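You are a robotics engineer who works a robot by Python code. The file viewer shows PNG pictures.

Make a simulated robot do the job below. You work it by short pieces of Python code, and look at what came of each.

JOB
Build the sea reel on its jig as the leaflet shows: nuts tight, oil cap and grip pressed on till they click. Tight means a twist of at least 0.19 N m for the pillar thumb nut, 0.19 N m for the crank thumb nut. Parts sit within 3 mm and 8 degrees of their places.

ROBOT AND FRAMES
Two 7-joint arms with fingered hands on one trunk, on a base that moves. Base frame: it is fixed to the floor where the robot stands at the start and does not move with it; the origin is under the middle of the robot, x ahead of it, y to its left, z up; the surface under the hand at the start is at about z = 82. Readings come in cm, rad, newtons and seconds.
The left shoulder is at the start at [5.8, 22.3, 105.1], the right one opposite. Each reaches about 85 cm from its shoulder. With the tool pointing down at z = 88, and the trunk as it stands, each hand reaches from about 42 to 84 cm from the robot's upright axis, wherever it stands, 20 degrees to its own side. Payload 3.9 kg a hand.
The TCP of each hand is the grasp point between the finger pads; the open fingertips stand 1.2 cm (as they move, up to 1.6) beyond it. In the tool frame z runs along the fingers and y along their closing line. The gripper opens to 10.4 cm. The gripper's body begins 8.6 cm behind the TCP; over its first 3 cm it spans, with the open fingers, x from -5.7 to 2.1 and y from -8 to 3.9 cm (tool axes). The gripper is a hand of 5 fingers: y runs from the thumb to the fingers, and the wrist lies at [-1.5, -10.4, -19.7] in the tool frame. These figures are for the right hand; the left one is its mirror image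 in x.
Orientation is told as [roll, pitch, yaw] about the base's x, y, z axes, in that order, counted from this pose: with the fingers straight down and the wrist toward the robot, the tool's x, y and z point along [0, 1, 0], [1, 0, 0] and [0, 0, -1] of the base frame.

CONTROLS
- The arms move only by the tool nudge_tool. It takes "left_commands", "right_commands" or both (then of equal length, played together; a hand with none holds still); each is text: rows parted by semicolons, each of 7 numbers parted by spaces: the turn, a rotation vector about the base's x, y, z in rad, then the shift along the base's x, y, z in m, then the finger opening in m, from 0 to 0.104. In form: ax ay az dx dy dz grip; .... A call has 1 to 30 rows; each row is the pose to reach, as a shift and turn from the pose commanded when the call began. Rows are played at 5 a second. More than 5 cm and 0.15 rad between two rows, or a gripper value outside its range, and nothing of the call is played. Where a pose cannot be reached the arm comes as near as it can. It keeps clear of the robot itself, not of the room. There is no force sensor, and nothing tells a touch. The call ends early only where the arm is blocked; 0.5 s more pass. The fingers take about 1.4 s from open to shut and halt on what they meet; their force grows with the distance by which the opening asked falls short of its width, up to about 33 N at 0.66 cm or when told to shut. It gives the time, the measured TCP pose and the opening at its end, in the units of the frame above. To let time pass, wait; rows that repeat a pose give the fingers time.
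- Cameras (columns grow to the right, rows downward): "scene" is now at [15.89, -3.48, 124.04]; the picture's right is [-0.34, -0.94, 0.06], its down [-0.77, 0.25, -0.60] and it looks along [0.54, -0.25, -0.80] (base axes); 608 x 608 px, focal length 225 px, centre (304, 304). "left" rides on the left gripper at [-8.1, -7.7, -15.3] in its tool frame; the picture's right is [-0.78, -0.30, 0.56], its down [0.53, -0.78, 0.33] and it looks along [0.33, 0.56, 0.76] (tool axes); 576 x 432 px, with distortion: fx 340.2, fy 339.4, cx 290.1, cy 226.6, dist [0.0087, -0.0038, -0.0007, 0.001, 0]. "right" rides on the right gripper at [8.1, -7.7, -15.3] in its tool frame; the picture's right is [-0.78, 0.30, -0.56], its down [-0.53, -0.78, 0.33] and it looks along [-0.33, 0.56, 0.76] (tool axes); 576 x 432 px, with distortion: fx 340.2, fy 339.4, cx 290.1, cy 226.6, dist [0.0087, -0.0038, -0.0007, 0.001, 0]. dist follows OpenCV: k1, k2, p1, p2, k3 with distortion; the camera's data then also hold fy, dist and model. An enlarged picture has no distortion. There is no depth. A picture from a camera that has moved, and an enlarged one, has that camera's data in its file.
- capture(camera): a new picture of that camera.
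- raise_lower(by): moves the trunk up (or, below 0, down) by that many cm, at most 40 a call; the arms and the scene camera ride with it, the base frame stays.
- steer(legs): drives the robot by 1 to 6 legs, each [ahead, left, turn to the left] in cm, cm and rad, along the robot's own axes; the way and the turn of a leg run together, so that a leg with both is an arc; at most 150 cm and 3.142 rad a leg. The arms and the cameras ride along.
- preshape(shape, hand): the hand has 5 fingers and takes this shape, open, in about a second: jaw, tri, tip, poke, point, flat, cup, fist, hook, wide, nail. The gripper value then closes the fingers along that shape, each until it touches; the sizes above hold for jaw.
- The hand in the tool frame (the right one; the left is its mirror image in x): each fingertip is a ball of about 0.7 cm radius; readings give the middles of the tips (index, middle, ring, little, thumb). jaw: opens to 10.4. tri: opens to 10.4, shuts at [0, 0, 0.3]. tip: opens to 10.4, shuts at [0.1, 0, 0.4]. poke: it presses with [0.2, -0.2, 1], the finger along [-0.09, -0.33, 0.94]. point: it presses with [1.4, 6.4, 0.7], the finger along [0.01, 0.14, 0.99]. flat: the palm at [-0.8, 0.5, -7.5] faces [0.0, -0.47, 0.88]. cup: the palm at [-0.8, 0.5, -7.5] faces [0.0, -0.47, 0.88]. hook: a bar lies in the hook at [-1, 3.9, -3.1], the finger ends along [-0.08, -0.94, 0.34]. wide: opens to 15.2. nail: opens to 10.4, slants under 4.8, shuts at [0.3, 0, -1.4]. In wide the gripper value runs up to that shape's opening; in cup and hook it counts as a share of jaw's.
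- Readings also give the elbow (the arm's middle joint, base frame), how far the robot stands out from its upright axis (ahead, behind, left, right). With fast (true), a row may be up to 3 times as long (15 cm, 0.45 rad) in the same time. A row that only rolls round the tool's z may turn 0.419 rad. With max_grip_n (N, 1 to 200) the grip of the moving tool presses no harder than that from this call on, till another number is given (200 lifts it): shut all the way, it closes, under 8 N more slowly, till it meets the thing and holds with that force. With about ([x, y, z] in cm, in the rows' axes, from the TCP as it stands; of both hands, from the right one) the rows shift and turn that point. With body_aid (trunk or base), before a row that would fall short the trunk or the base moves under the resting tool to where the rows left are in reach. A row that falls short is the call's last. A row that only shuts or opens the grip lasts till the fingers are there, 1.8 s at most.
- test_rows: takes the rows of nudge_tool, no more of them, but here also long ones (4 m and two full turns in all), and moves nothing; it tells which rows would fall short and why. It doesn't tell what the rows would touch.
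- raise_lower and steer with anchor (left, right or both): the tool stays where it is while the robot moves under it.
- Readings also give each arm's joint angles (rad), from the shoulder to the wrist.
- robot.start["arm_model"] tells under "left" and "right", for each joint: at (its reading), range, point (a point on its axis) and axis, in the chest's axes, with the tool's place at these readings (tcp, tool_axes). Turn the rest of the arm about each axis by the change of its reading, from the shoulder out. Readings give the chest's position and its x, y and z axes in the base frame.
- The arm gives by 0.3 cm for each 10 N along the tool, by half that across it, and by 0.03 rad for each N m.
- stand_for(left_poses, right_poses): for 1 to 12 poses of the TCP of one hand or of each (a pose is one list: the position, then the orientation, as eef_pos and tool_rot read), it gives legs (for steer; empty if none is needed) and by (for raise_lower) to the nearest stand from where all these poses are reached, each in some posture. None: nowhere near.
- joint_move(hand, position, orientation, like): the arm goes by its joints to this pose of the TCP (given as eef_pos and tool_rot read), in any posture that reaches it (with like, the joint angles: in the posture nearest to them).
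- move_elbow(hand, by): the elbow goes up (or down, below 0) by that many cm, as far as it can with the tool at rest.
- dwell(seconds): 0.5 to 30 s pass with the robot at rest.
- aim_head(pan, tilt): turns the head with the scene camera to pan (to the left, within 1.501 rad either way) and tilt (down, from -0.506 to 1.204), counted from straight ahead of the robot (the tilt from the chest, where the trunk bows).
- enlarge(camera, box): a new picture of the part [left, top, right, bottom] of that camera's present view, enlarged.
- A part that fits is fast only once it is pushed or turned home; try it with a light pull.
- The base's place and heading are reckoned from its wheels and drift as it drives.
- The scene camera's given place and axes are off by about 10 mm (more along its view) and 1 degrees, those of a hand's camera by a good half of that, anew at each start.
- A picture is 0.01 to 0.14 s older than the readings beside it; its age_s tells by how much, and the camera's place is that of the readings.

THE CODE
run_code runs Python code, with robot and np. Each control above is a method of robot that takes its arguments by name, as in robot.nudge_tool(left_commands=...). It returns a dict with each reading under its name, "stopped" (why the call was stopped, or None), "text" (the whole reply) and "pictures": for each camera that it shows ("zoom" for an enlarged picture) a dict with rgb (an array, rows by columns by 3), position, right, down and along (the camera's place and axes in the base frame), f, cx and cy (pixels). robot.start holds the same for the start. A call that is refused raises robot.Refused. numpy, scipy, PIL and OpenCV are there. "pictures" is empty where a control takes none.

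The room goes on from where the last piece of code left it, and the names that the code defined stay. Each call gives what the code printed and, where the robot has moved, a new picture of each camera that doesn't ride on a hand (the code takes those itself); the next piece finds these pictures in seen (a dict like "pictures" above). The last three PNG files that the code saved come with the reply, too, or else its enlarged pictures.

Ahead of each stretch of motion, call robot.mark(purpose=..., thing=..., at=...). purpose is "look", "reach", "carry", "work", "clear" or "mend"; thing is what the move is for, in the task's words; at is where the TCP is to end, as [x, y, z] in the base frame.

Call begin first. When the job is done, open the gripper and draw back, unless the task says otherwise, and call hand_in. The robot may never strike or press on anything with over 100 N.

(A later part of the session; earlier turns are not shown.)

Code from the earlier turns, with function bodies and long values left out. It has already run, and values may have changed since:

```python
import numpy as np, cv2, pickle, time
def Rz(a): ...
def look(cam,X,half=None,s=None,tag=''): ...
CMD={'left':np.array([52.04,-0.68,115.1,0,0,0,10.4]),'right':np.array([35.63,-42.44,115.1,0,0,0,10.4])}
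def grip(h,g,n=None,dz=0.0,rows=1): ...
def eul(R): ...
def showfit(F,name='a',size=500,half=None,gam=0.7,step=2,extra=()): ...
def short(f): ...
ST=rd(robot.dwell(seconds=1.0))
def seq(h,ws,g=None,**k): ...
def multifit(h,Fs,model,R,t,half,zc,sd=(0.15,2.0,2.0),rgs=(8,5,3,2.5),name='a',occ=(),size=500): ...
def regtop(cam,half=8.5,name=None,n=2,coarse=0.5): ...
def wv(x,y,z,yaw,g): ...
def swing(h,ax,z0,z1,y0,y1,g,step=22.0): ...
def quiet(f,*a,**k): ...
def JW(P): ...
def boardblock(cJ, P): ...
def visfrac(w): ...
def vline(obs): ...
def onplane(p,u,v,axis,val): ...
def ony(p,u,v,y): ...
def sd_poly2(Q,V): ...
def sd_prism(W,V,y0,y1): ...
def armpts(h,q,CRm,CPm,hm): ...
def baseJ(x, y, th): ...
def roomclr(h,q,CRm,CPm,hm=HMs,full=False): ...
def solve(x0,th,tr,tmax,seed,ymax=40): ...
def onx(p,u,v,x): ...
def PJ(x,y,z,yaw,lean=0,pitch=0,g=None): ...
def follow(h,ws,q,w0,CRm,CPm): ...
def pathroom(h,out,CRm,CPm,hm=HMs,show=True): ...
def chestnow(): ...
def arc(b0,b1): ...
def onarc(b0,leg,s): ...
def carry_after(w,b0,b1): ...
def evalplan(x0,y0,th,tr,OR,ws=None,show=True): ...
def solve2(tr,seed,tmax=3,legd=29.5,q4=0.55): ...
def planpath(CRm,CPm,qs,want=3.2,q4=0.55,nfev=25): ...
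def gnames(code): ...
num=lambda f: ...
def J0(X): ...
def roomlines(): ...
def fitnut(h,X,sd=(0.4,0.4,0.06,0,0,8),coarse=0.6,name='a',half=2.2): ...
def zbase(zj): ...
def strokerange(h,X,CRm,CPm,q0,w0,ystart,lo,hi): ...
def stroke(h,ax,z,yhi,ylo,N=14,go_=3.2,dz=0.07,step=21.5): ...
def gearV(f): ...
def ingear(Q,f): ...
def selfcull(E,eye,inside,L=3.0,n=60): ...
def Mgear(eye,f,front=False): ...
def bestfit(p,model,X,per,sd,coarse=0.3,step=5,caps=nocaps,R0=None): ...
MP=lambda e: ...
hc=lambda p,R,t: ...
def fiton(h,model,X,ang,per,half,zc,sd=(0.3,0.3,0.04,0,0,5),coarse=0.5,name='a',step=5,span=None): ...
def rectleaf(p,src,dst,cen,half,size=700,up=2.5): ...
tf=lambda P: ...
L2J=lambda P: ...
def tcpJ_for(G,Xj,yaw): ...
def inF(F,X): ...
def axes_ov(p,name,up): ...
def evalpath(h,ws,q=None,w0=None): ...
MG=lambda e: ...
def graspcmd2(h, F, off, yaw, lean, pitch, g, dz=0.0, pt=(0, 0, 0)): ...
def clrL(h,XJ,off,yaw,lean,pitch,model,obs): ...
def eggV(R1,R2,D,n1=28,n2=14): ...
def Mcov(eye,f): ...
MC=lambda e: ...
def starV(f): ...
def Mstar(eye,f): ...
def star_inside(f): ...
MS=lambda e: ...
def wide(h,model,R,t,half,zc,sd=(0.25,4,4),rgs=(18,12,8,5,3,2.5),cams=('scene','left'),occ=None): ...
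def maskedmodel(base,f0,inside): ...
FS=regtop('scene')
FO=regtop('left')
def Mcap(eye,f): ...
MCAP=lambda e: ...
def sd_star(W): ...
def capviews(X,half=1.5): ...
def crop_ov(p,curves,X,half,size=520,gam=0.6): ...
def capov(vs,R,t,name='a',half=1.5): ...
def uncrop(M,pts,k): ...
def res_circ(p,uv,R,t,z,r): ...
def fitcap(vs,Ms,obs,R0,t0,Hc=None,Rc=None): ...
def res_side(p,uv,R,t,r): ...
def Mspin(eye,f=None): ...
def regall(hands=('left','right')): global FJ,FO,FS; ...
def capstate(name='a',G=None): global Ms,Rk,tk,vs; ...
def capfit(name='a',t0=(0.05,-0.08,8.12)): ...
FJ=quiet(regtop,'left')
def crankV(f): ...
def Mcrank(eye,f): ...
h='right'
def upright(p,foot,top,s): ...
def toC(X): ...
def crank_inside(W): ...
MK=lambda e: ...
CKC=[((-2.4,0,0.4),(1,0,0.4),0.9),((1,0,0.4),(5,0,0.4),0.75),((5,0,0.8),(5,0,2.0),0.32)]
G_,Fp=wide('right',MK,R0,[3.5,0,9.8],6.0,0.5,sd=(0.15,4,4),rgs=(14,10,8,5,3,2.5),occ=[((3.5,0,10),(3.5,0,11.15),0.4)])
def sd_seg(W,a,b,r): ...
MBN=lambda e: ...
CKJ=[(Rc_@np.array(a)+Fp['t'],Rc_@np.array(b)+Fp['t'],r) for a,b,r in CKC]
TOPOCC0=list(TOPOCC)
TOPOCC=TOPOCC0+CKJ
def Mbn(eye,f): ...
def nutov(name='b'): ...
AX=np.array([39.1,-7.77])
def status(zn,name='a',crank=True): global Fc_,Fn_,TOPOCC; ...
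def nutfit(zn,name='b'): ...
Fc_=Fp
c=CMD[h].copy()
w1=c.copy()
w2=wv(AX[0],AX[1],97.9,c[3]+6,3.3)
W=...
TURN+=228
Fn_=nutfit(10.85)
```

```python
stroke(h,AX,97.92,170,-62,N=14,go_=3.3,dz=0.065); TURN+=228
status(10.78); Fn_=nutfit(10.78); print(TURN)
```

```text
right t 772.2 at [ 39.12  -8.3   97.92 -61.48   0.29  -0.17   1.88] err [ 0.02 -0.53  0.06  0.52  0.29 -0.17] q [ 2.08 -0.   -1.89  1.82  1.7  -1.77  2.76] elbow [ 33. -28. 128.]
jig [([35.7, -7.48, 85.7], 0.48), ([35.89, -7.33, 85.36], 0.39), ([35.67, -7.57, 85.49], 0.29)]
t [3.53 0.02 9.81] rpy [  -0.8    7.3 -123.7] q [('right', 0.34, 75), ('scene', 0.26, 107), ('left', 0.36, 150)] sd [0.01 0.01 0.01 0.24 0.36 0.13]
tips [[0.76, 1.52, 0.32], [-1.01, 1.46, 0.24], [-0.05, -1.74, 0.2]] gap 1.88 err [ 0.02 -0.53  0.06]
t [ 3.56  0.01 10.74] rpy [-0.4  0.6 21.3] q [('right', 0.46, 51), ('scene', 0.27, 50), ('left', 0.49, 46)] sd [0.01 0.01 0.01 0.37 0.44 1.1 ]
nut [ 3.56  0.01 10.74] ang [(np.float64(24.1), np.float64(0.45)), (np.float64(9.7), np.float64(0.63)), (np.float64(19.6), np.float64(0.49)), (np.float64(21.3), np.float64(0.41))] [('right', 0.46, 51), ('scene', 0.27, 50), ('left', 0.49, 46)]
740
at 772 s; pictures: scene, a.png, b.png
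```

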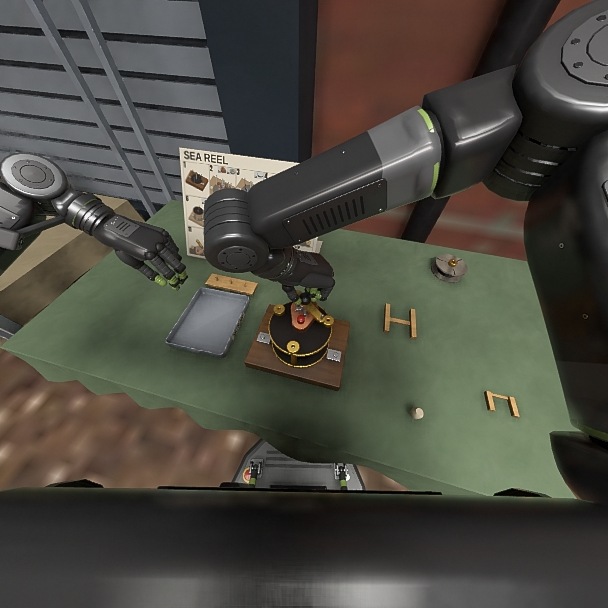

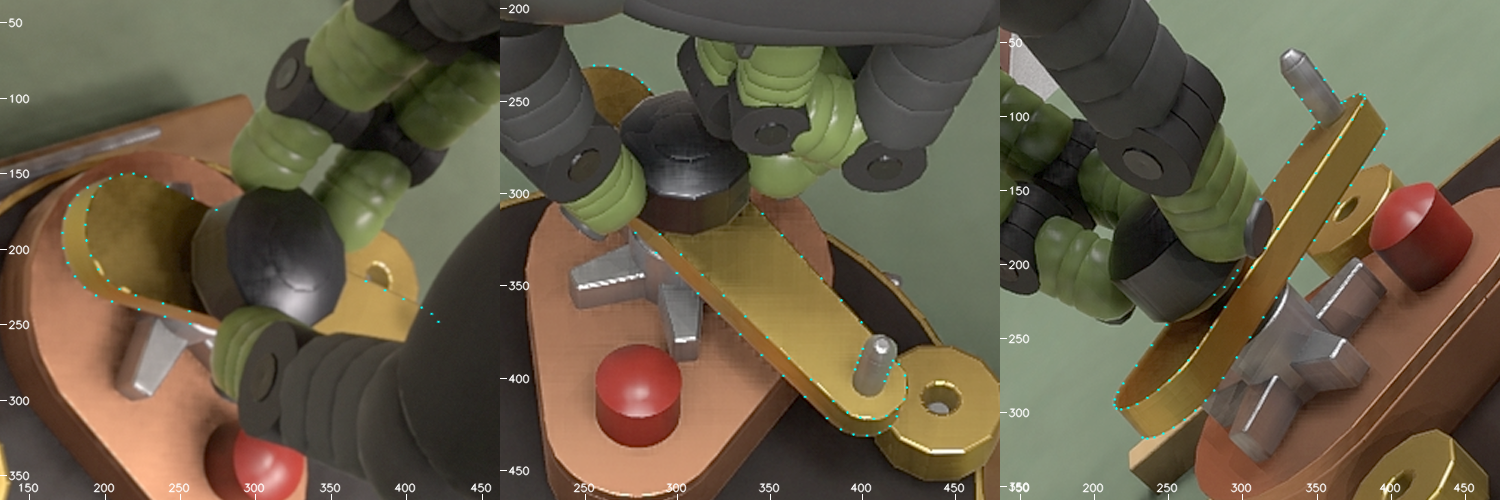

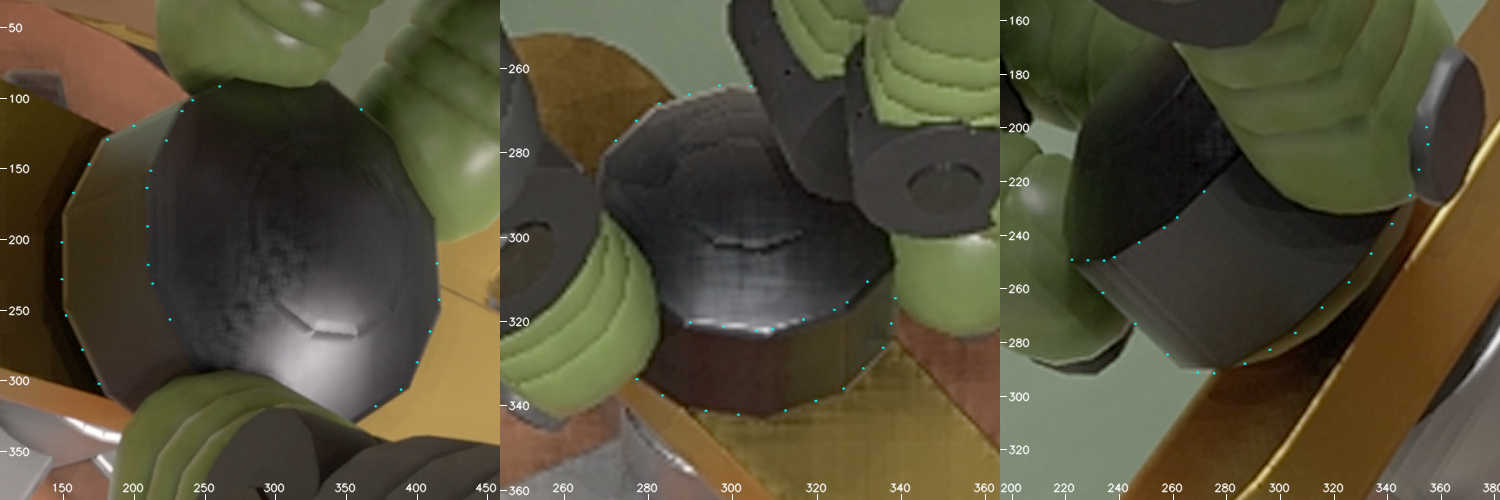

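```python
stroke(h,AX,97.82,170,-62,N=14,go_=3.3,dz=0.08); TURN+=226
status(10.66); Fn_=nutfit(10.66); print(TURN)
```

```text
right t 779.5 at [ 38.88  -8.07  97.82 -61.59  -0.11  -0.06   1.65] err [-0.22 -0.3   0.08  0.41 -0.11 -0.06] q [ 2.07 -0.   -1.89  1.82  1.71 -1.78  2.76] elbow [ 33. -28. 128.]
jig [([35.75, -7.35, 85.76], 0.41), ([35.77, -7.32, 85.69], 0.75), ([35.78, -7.67, 85.71], 0.28)]
t [ 3.51 -0.03  9.78] rpy [  -1.6    4.7 -126.5] q [('right', 0.38, 71), ('scene', 0.61, 95), ('left', 0.47, 124)] sd [0.01 0.01 0.01 0.29 0.39 0.17]
tips [[0.88, 1.52, 0.43], [-0.96, 1.5, 0.4], [0.0, -1.77, 0.21]] gap 1.65 err [-0.22 -0.3   0.08]
t [ 3.55 -0.03 10.65] rpy [-0.6  0.1  5.7] q [('right', 0.47, 55), ('scene', 0.65, 40), ('left', 0.41, 36)] sd [0.01 0.01 0.01 0.36 0.47 1.01]
nut [ 3.55 -0.03 10.65] ang [(np.float64(4.0), np.float64(0.58)), (np.float64(5.7), np.float64(0.51)), (np.float64(11.7), np.float64(0.87)), (np.float64(24.3), np.float64(0.87))] [('right', 0.47, 55), ('scene', 0.65, 40), ('left', 0.41, 36)]
966
at 780 s; pictures: scene, a.png, b.png
```

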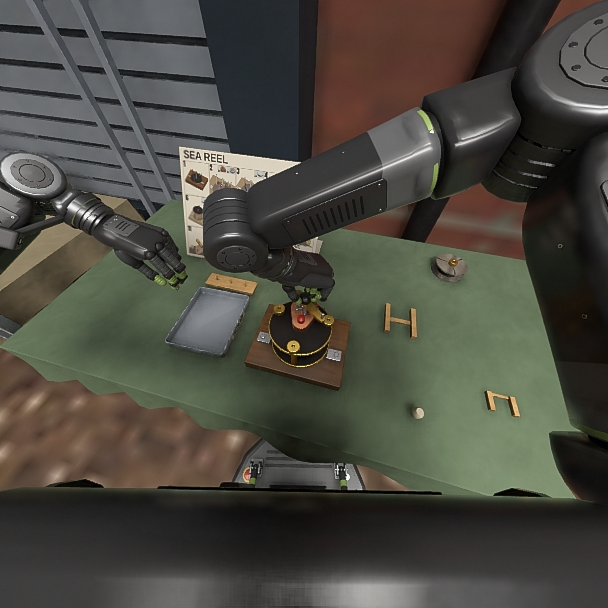

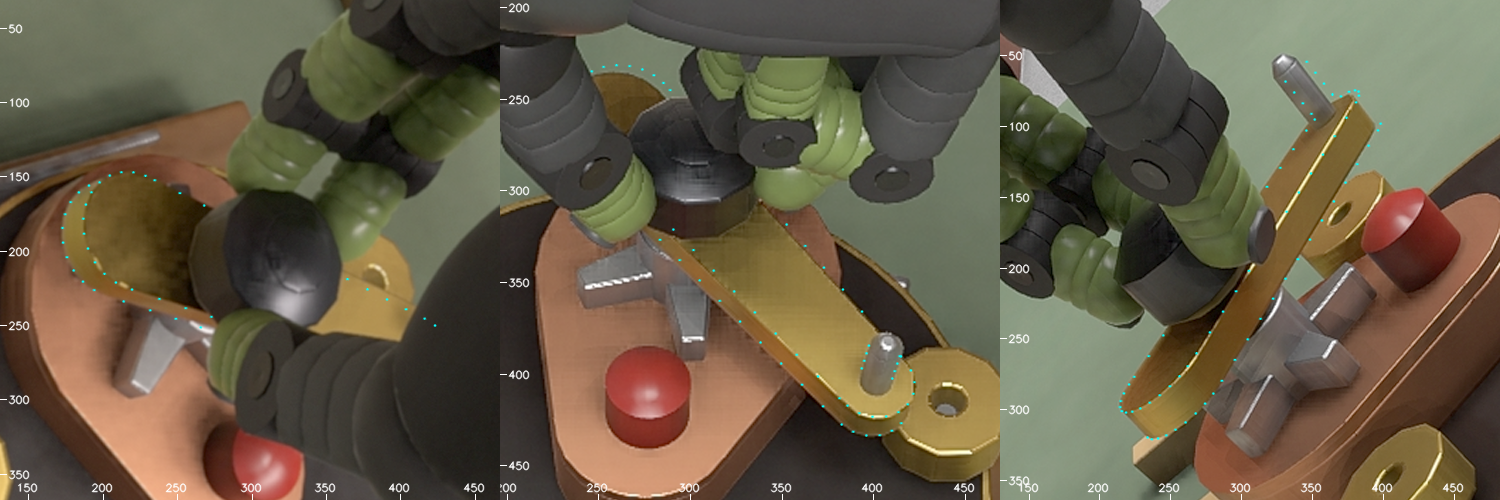

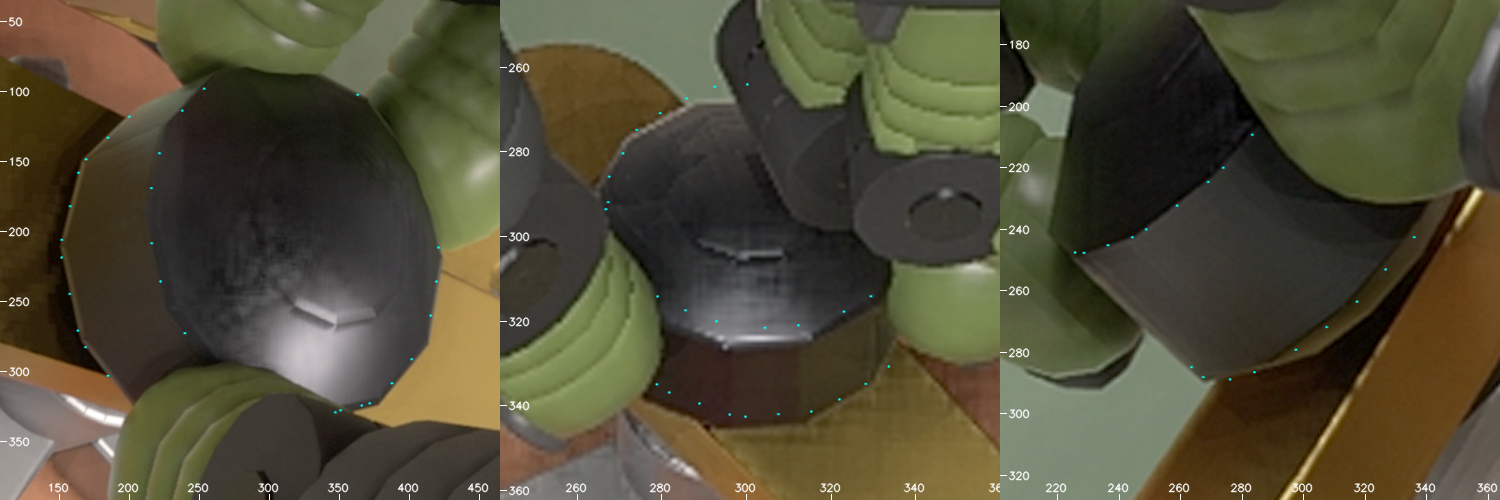

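```python
status(10.65); Fn_=nutfit(10.65)
```

```text
jig [([35.75, -7.35, 85.76], 0.41), ([35.77, -7.32, 85.69], 0.75), ([35.78, -7.67, 85.71], 0.29)]
t [ 3.5  -0.04  9.78] rpy [  -1.5    4.7 -126.6] q [('right', 0.45, 68), ('scene', 0.55, 96), ('left', 0.39, 124)] sd [0.01 0.01 0.01 0.29 0.38 0.16]
tips [[0.88, 1.52, 0.43], [-0.96, 1.5, 0.4], [0.0, -1.77, 0.21]] gap 1.65 err [-0.22 -0.3   0.08]
t [ 3.55 -0.03 10.65] rpy [-0.5  0.2  5.2] q [('right', 0.55, 53), ('scene', 0.63, 39), ('left', 0.44, 35)] sd [0.01 0.01 0.01 0.36 0.49 1.05]
nut [ 3.55 -0.03 10.65] ang [(np.float64(4.2), np.float64(0.57)), (np.float64(5.2), np.float64(0.54)), (np.float64(11.2), np.float64(0.9)), (np.float64(25.2), np.float64(0.69))] [('right', 0.55, 53), ('scene', 0.63, 39), ('left', 0.44, 35)]
at 780 s; pictures: a.png, b.png
```

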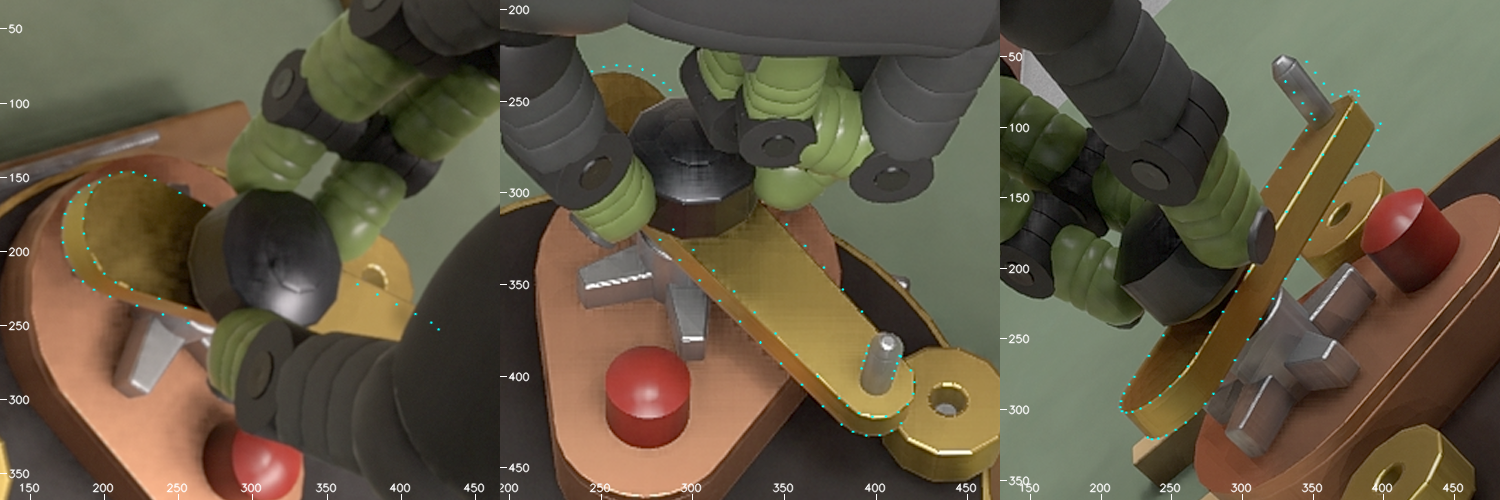

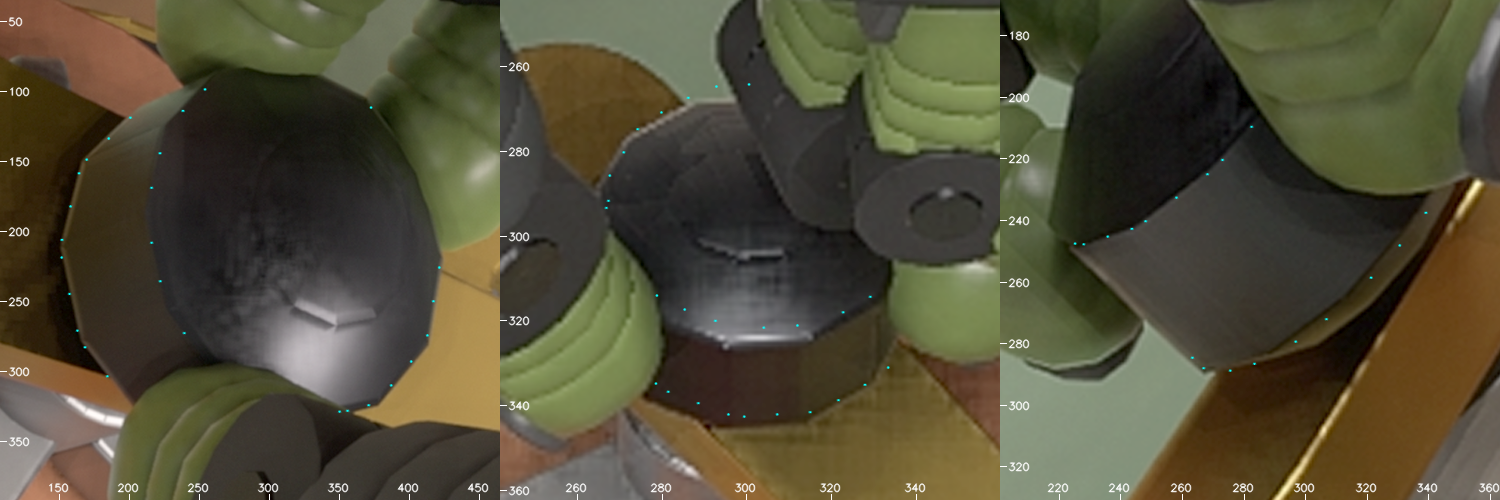

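```python
POST_FREE=False
FS=regtop('scene',name='a'); FO=regtop('left',name='b')
print(short(regtop)[:1500])
```

```text
t [35.77 -7.32 85.69] rpy [  0.    0.  -14.8] q (0.75, 565, 585) sd [0.03 0.01 0.06 0.13 0.13 0.11]
t [35.78 -7.67 85.71] rpy [ -0.3  -0.3 -15.1] q (0.28, 607, 611) sd [0.01 0.03 0.02 0.05 0.06 0.09]
tiles + NULL cam frJ + NULL 0 0 PZ 5 + L3 call1 half, n call4 =>V; <fn> make_function =>caps; register + NULL V JM2 Rz + NULL JA call1 np .r_ JC PZ L2 [] (0.3, 0.3, 0.3, 0.2, 0.2, 0.3) caps, coarse ('caps', 'coarse') call_kw =>F; showfit + NULL F None 400 1 ('step',) call_kw F 'ts' store_subscr name to_bool if_false mosaic + NULL F 'ts' [] name min + NULL 4 len + NULL F 'ts' [] call1 call2 call3 pop_top cam CMD contains_op if_false CMD cam [] .copy + NULL|self call0 F 'cmd' store_subscr F RET;
at 780 s; pictures: a.png, b.png
```

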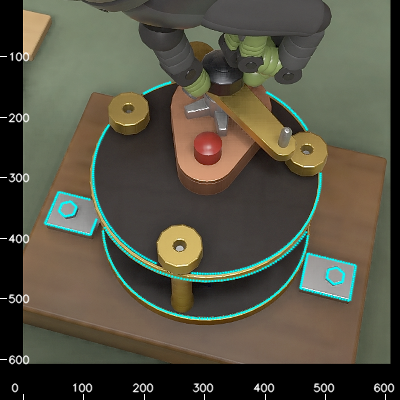

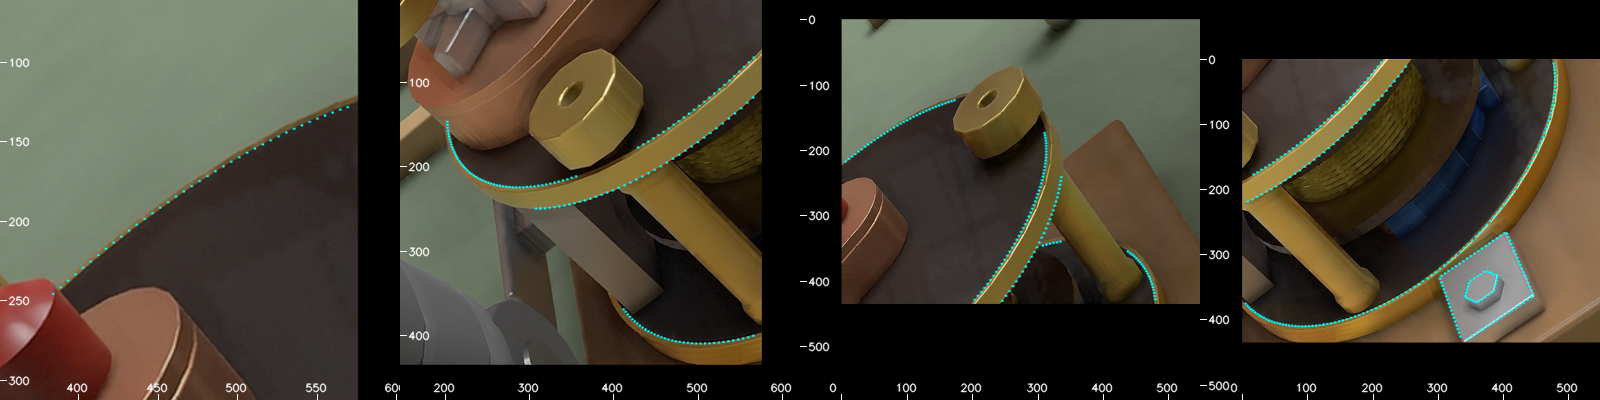

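```python
JC=np.array([35.785,-7.335])
stroke(h,AX,97.72,170,-62,N=14,go_=3.3,dz=0.08); TURN+=226
status(10.57); Fn_=nutfit(10.57); print(TURN)
```

```text
right t 787.0 at [ 39.05  -8.1   97.67 -61.36   0.23  -0.11   1.68] err [-0.05 -0.33  0.03  0.64  0.23 -0.11] q [ 2.06 -0.   -1.9   1.83  1.69 -1.77  2.76] elbow [ 33. -28. 128.]
jig [([35.72, -7.35, 85.62], 0.39), ([35.88, -7.33, 85.66], 0.5), ([35.78, -7.62, 85.59], 0.31)]
t [ 3.56 -0.09  9.73] rpy [  -1.     2.8 -126.4] q [('right', 0.28, 74), ('scene', 0.27, 106), ('left', 0.48, 139)] sd [0.01 0.01 0.01 0.27 0.38 0.13]
tips [[0.82, 1.49, 0.34], [-0.91, 1.42, 0.36], [-0.1, -1.76, 0.29]] gap 1.68 err [-0.05 -0.33  0.03]
t [ 3.55 -0.02 10.59] rpy [-0.5  0.6 22.9] q [('right', 0.32, 51), ('scene', 0.55, 48), ('left', 0.4, 33)] sd [0.01 0.01 0.01 0.35 0.44 1.07]
nut [ 3.55 -0.02 10.59] ang [(np.float64(25.1), np.float64(0.43)), (np.float64(8.2), np.float64(0.61)), (np.float64(19.0), np.float64(0.47)), (np.float64(22.9), np.float64(0.42))] [('right', 0.32, 51), ('scene', 0.55, 48), ('left', 0.4, 33)]
1192
at 787 s; pictures: scene, a.png, b.png
```

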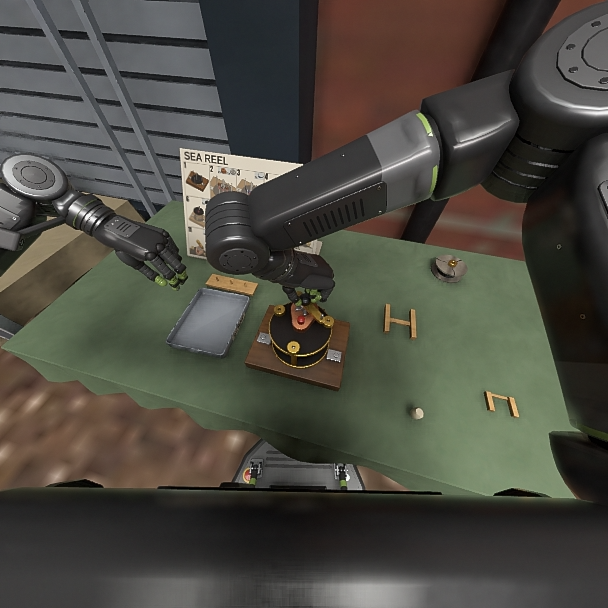

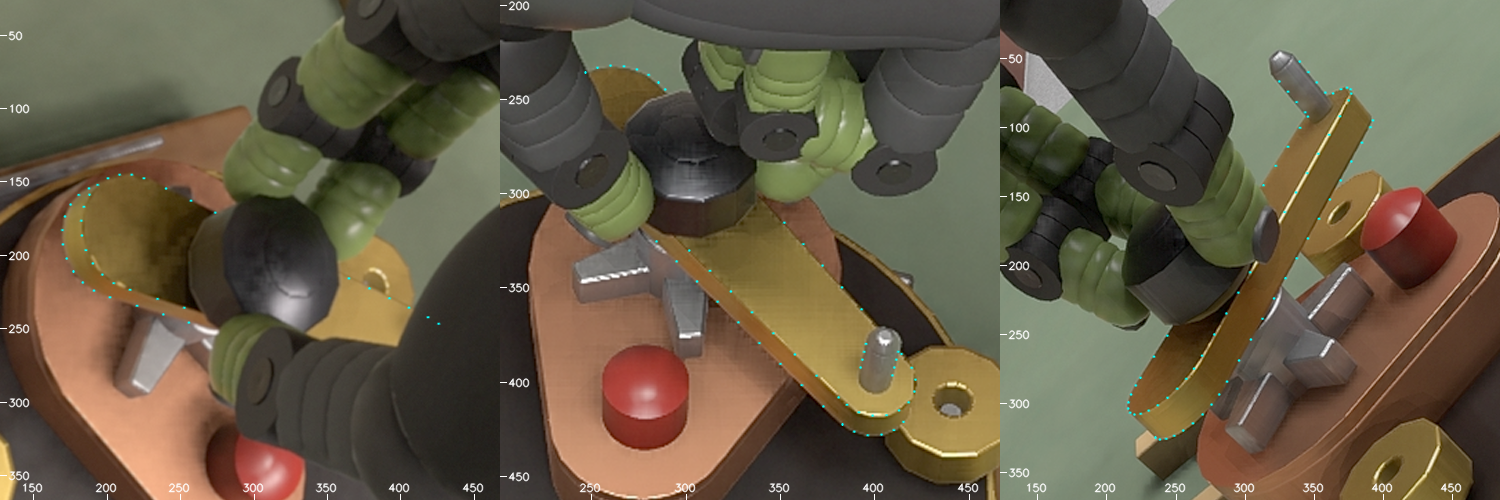

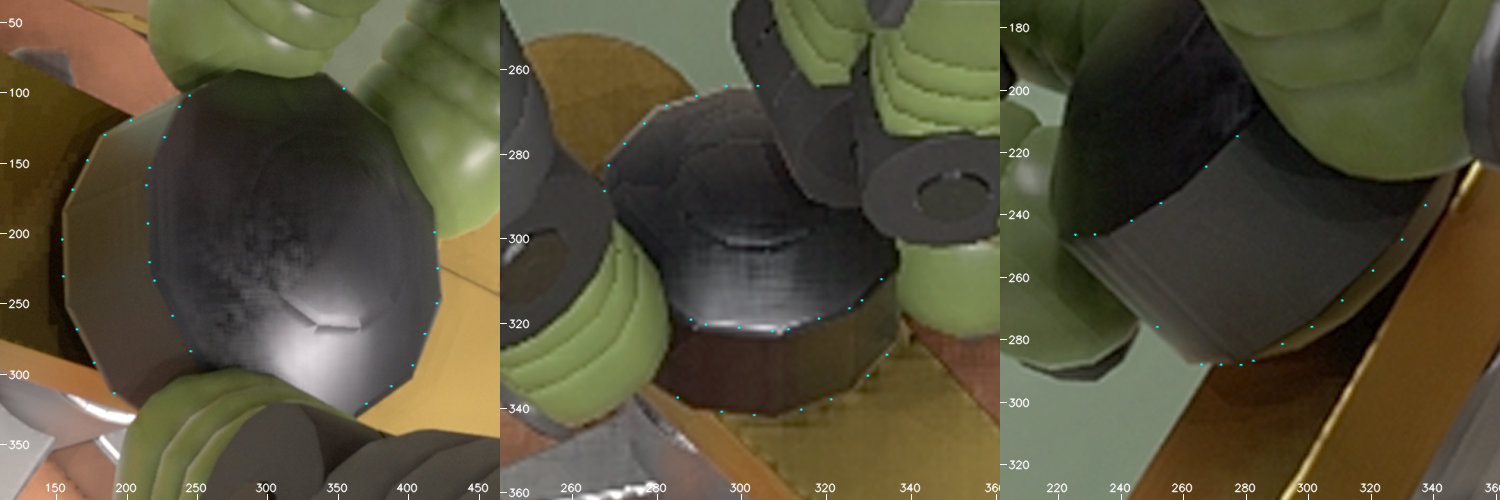

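```python
stroke(h,AX,97.60,170,10,N=14,go_=3.3,dz=0.05); TURN+=155
status(10.53); Fn_=nutfit(10.53); print(TURN)
```

```text
right t 793.9 at [39.23 -8.27 97.59 10.49 -0.06 -0.29  1.65] err [ 0.13 -0.5   0.04  0.49 -0.06 -0.29] q [ 1.93  0.4  -1.76  2.23  1.08 -1.4   1.72] elbow [ 33. -41. 124.]
jig [([35.84, -7.43, 85.61], 0.69), ([35.9, -7.29, 85.65], 0.5), ([35.79, -7.53, 85.62], 0.28)]
t [ 3.54 -0.1   9.72] rpy [  -0.5    1.2 -127.7] q [('right', 0.49, 88), ('scene', 0.26, 120), ('left', 0.5, 138)] sd [0.01 0.01 0.01 0.29 0.4  0.13]
tips [[0.87, 1.34, 0.36], [-0.91, 1.42, 0.36], [-0.16, -1.81, 0.33]] gap 1.65 err [ 0.13 -0.5   0.04]
t [ 3.54 -0.02 10.56] rpy [-1.2  0.3 20.8] q [('right', 0.39, 48), ('scene', 0.38, 35), ('left', 0.62, 38)] sd [0.01 0.01 0.01 0.44 0.44 1.05]
nut [ 3.54 -0.02 10.56] ang [(np.float64(26.2), np.float64(0.59)), (np.float64(9.5), np.float64(0.53)), (np.float64(19.9), np.float64(0.49)), (np.float64(20.8), np.float64(0.46))] [('right', 0.39, 48), ('scene', 0.38, 35), ('left', 0.62, 38)]
1347
at 794 s; pictures: scene, a.png, b.png
```

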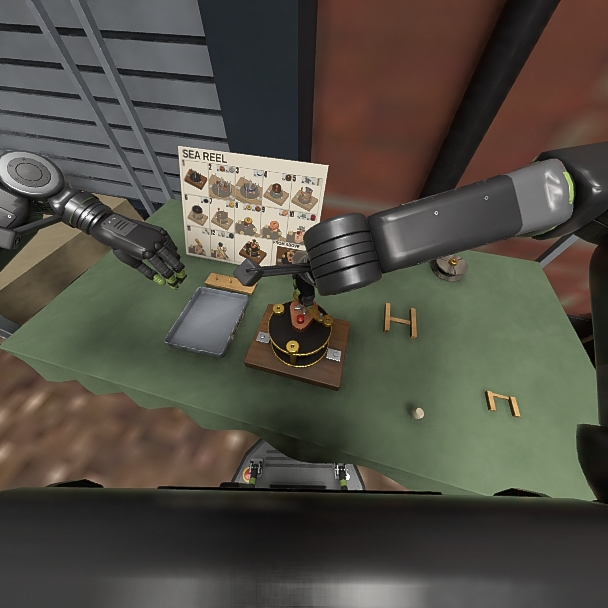

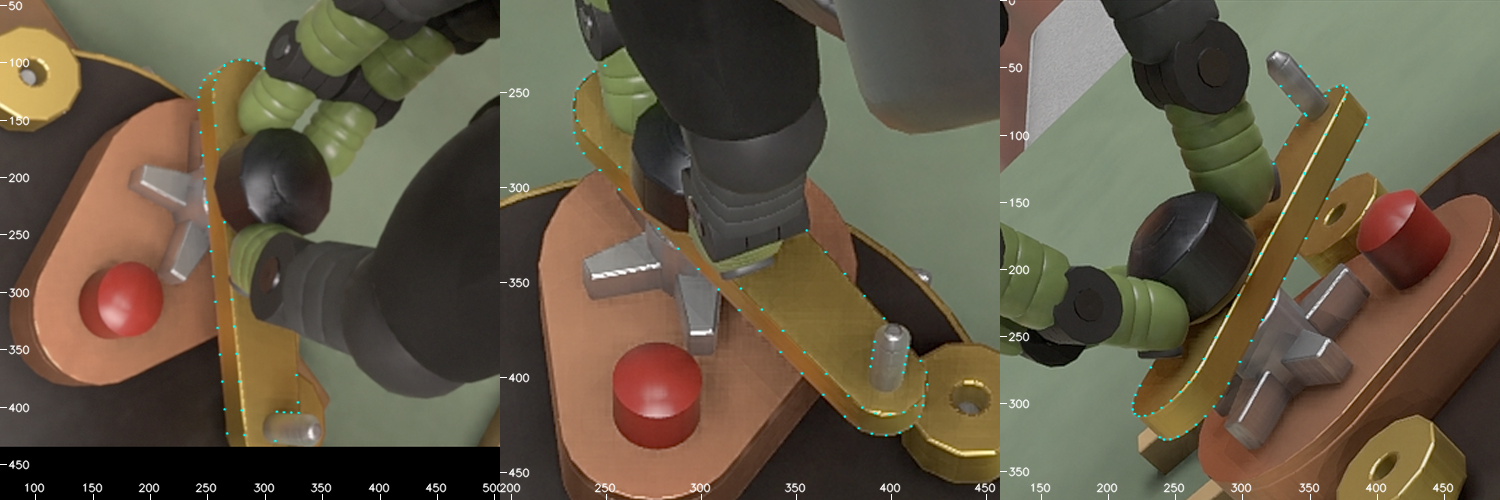

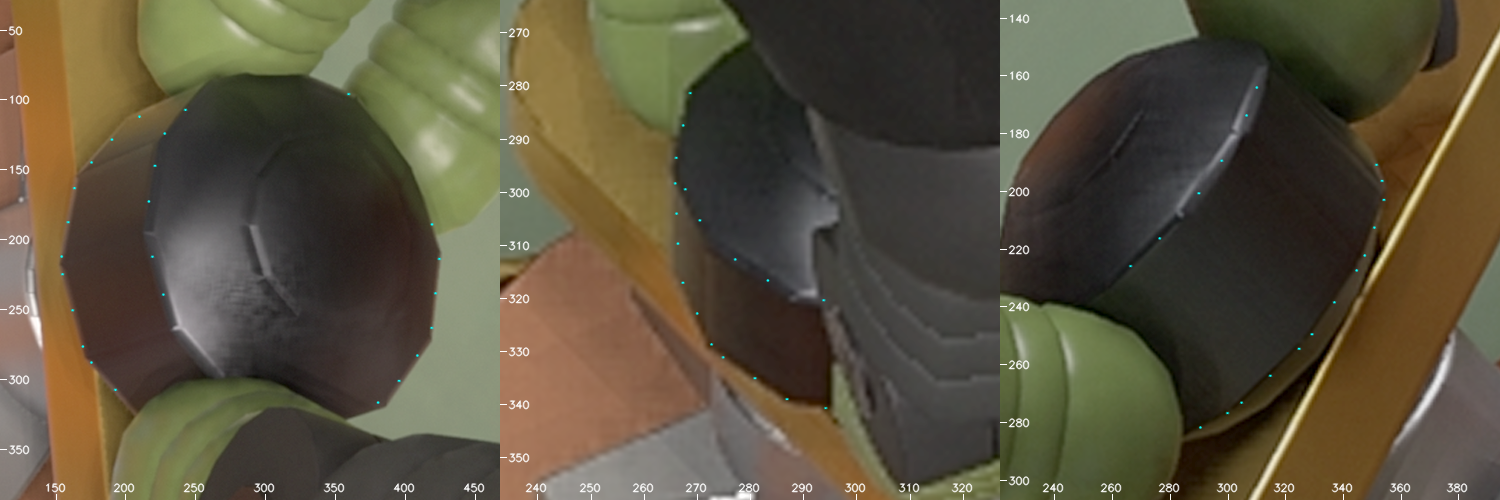

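```python
seq(h,swing(h,AX,97.55,97.525,10,-60,0,step=18),max_grip_n=14); TURN+=70
status(10.52); Fn_=nutfit(10.52); print(TURN)
```

```text
right t 795.3 at [ 39.15  -8.31  97.47 -59.64   0.23  -0.29   1.64] err [ 0.05 -0.54 -0.06  0.36  0.23 -0.29] q [ 2.04  0.01 -1.87  1.84  1.66 -1.79  2.74] elbow [ 33. -28. 128.]
jig [([35.77, -7.43, 85.68], 0.44), ([35.92, -7.29, 85.64], 0.27), ([35.79, -7.52, 85.58], 0.27)]
t [ 3.55 -0.07  9.71] rpy [  -0.7    0.3 -128.4] q [('right', 0.29, 71), ('scene', 0.26, 107), ('left', 0.27, 138)] sd [0.01 0.01 0.01 0.29 0.38 0.13]
tips [[0.87, 1.34, 0.36], [-0.91, 1.42, 0.36], [-0.05, -1.77, 0.35]] gap 1.64 err [ 0.05 -0.54 -0.06]
t [ 3.56  0.03 10.51] rpy [-0.5  0.4  8.6] q [('right', 0.43, 49), ('scene', 0.5, 48), ('left', 0.28, 37)] sd [0.01 0.01 0.01 0.37 0.48 1.07]
nut [ 3.56  0.03 10.51] ang [(np.float64(2.9), np.float64(0.53)), (np.float64(8.6), np.float64(0.4)), (np.float64(10.9), np.float64(0.44)), (np.float64(22.0), np.float64(0.62))] [('right', 0.43, 49), ('scene', 0.5, 48), ('left', 0.28, 37)]
1417
at 796 s; pictures: scene, a.png, b.png
```

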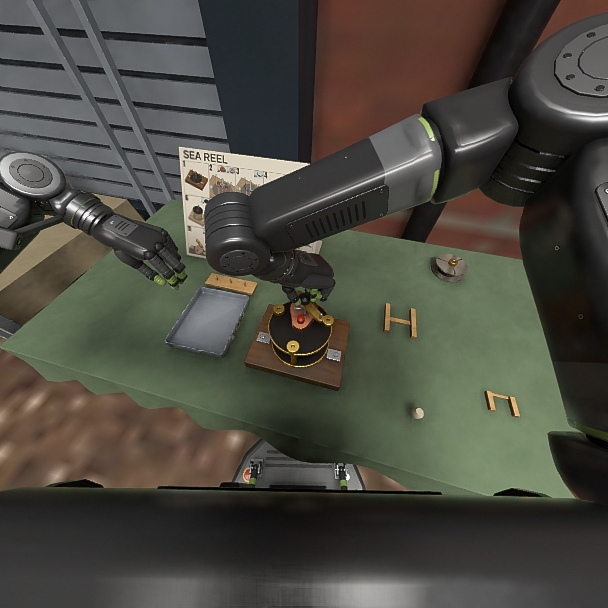

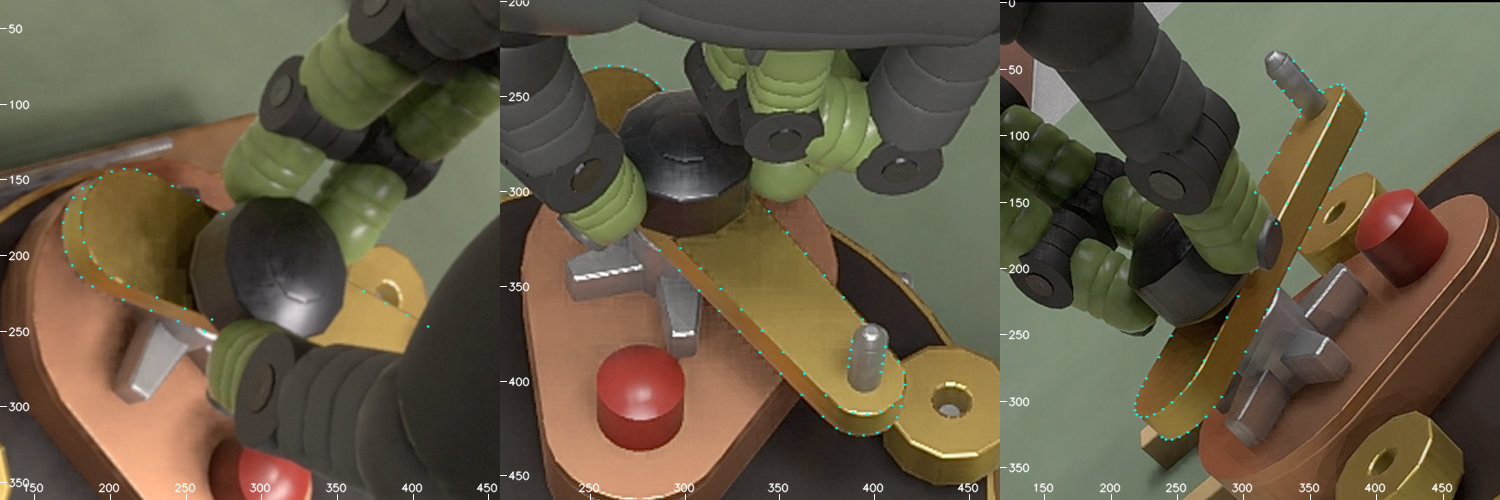

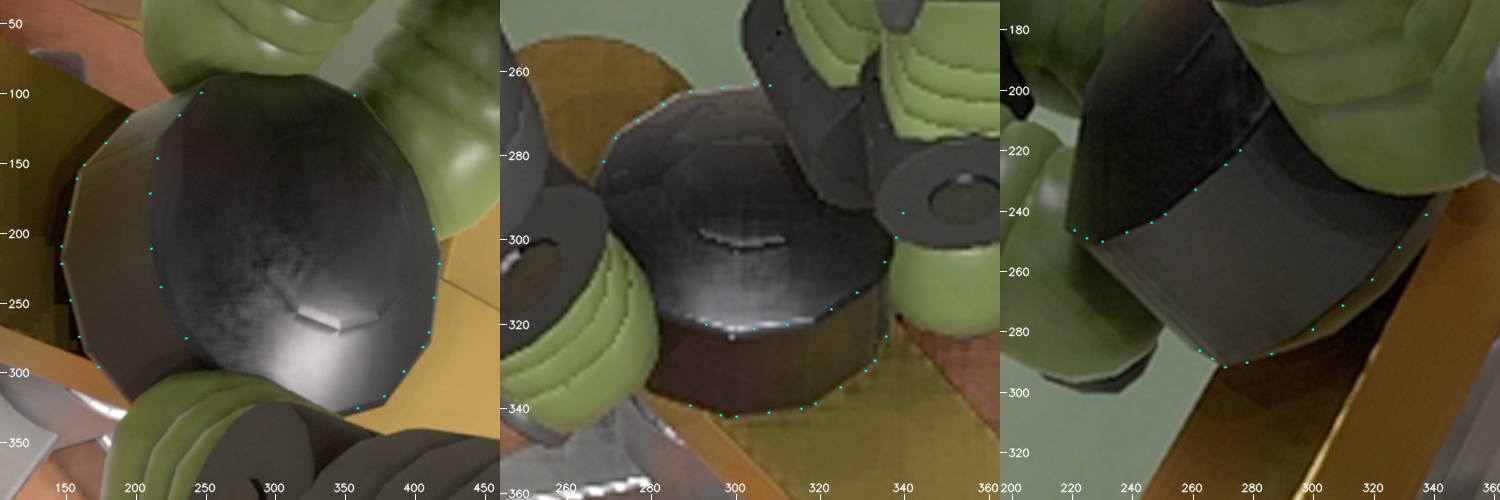

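```python
stroke(h,AX,97.5,125,90,N=14,go_=3.3,dz=0.01); TURN+=33
status(10.5); Fn_=nutfit(10.5); print(TURN)
```

```text
right t 801.5 at [39.15 -8.14 97.52 90.41 -0.17 -0.06  1.83] err [ 0.05 -0.37  0.03  0.41 -0.17 -0.06] q [ 1.74  0.61 -1.65  1.94  1.86 -0.91 -0.35] elbow [ 31. -47. 119.]
jig [([35.71, -7.44, 85.71], 0.27), ([35.95, -7.28, 85.61], 0.26), ([35.79, -7.56, 85.63], 0.27)]
t [ 3.55 -0.1   9.69] rpy [  -0.5   -0.  -129.6] q [('right', 0.47, 112), ('scene', 0.24, 104), ('left', 0.45, 133)] sd [0.01 0.01 0.01 0.28 0.36 0.14]
tips [[0.96, 1.49, 0.4], [-0.91, 1.42, 0.36], [0.0, -1.9, 0.29]] gap 1.83 err [ 0.05 -0.37  0.03]
t [ 3.59  0.06 10.42] rpy [-0.2  0.7  5.9] q [('right', 0.71, 56), ('scene', 0.26, 54), ('left', 0.71, 8)] sd [0.01 0.02 0.01 0.49 0.42 1.11]
nut [ 3.59  0.06 10.42] ang [(np.float64(2.4), np.float64(0.65)), (np.float64(5.9), np.float64(0.56)), (np.float64(9.1), np.float64(0.7)), (np.float64(22.0), np.float64(0.57))] [('right', 0.71, 56), ('scene', 0.26, 54), ('left', 0.71, 8)]
1450
at 802 s; pictures: scene, a.png, b.png
```

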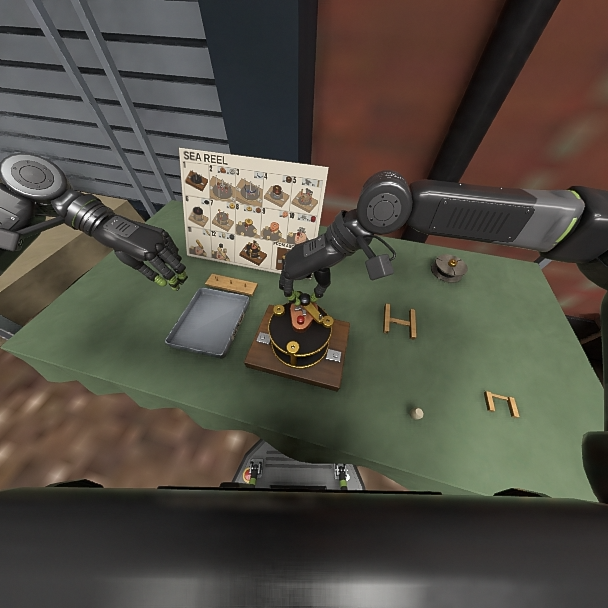

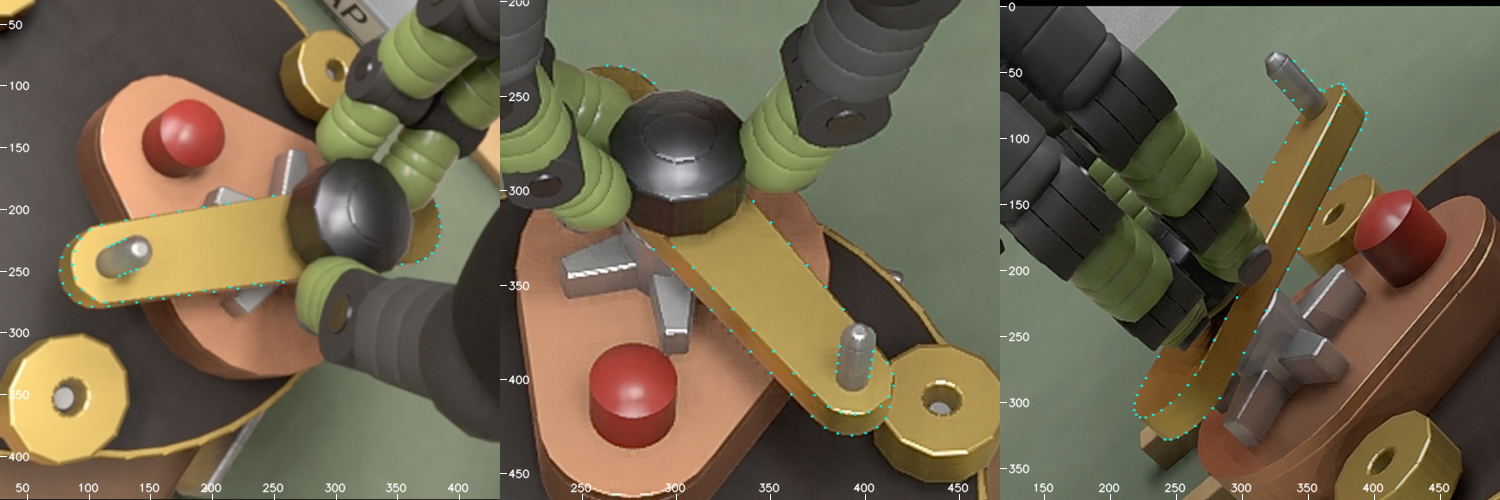

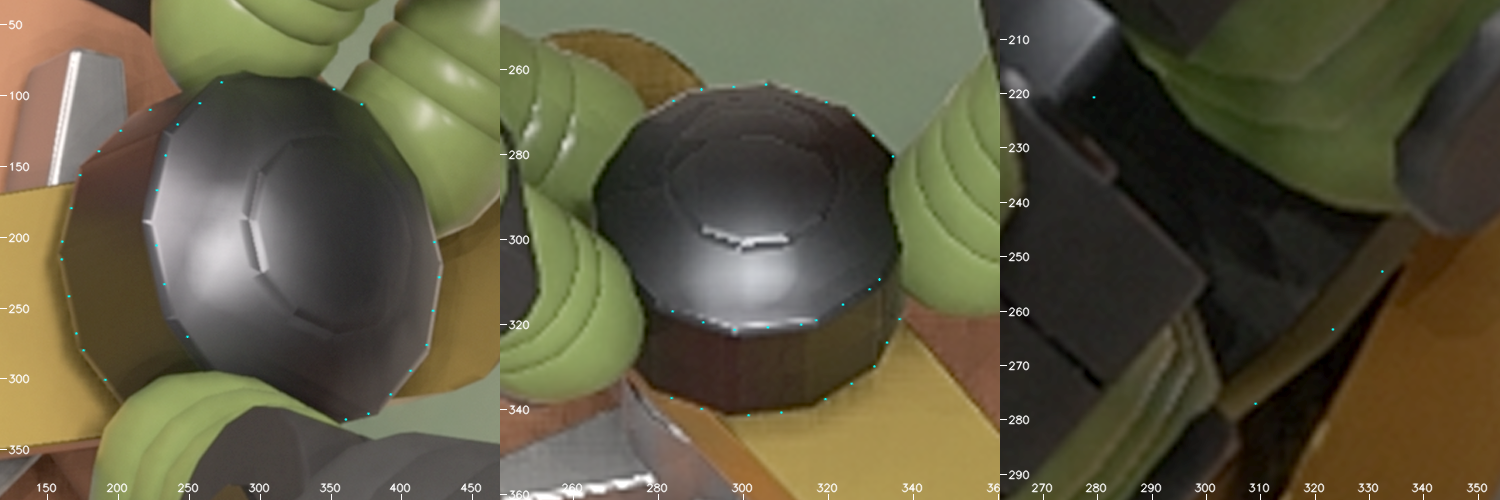

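```python
print(CMD, AX, TURN, h)
import inspect
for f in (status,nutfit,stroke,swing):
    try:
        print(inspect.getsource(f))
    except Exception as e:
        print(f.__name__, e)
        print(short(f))
```

```text
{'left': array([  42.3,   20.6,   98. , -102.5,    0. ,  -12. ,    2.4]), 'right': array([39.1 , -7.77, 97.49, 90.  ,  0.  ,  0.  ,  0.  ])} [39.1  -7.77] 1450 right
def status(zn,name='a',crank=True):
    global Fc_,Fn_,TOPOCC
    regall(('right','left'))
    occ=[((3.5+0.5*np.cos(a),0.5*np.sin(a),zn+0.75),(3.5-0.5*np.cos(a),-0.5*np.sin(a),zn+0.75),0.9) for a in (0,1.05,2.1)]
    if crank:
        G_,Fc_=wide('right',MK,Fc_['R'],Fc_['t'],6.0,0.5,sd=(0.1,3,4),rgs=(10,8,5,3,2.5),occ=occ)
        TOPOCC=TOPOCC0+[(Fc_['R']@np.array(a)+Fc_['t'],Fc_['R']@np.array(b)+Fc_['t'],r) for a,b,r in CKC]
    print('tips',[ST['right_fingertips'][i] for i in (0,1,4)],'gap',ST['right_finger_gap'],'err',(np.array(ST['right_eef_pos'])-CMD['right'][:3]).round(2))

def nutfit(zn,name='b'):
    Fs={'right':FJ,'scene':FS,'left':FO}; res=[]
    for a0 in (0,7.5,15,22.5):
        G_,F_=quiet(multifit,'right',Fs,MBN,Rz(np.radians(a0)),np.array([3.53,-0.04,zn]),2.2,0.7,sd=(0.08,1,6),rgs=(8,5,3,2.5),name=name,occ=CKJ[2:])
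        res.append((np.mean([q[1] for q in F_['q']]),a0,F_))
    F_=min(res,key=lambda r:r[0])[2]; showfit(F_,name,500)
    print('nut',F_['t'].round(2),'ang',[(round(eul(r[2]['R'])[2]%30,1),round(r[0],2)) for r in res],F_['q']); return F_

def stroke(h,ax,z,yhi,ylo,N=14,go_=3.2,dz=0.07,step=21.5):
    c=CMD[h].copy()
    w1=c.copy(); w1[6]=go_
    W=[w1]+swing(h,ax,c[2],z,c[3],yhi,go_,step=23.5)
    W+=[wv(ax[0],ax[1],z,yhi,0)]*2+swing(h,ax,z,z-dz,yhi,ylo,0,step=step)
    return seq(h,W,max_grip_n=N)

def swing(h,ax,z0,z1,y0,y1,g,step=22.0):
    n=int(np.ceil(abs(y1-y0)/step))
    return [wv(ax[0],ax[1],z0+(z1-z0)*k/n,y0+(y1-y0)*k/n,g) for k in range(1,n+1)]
at 802 s; pictures: none, as the robot has not moved
```

```python
status(10.5)
print(inF(FJ,Fc_['t']) if False else Fc_['t'].round(2), np.round(eul(Fc_['R']),1))
Fn_=nutfit(10.5)
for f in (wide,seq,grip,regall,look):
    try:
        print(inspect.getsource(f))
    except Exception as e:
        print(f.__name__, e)
```

```text
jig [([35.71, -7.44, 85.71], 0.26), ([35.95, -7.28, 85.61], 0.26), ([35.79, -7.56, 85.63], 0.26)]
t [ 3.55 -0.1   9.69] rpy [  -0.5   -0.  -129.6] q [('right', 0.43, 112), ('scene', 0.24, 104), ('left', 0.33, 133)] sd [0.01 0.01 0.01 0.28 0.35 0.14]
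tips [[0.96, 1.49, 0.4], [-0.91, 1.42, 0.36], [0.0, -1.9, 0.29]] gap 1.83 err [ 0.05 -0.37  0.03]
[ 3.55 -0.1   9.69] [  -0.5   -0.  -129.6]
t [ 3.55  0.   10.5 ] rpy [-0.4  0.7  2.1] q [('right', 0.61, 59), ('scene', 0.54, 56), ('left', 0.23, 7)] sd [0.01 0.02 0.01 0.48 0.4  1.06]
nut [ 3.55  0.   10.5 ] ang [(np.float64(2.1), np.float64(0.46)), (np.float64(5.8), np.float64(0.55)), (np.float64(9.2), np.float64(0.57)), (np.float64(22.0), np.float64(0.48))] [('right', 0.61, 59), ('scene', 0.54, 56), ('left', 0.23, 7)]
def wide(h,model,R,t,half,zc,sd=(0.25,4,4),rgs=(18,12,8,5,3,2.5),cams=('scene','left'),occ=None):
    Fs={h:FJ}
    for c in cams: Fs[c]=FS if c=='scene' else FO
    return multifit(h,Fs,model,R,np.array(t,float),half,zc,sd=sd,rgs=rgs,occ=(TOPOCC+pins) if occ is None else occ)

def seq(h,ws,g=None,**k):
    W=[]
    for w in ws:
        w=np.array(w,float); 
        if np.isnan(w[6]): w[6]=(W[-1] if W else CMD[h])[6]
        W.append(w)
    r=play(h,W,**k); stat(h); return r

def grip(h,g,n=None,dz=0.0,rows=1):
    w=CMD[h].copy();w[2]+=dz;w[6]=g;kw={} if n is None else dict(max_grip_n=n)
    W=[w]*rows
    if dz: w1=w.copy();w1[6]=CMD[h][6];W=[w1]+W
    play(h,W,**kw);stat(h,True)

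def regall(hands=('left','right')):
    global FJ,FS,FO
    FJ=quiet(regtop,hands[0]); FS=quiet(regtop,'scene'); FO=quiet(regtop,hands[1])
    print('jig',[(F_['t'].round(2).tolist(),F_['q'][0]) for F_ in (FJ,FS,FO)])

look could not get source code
at 802 s; pictures: a.png, b.png
```

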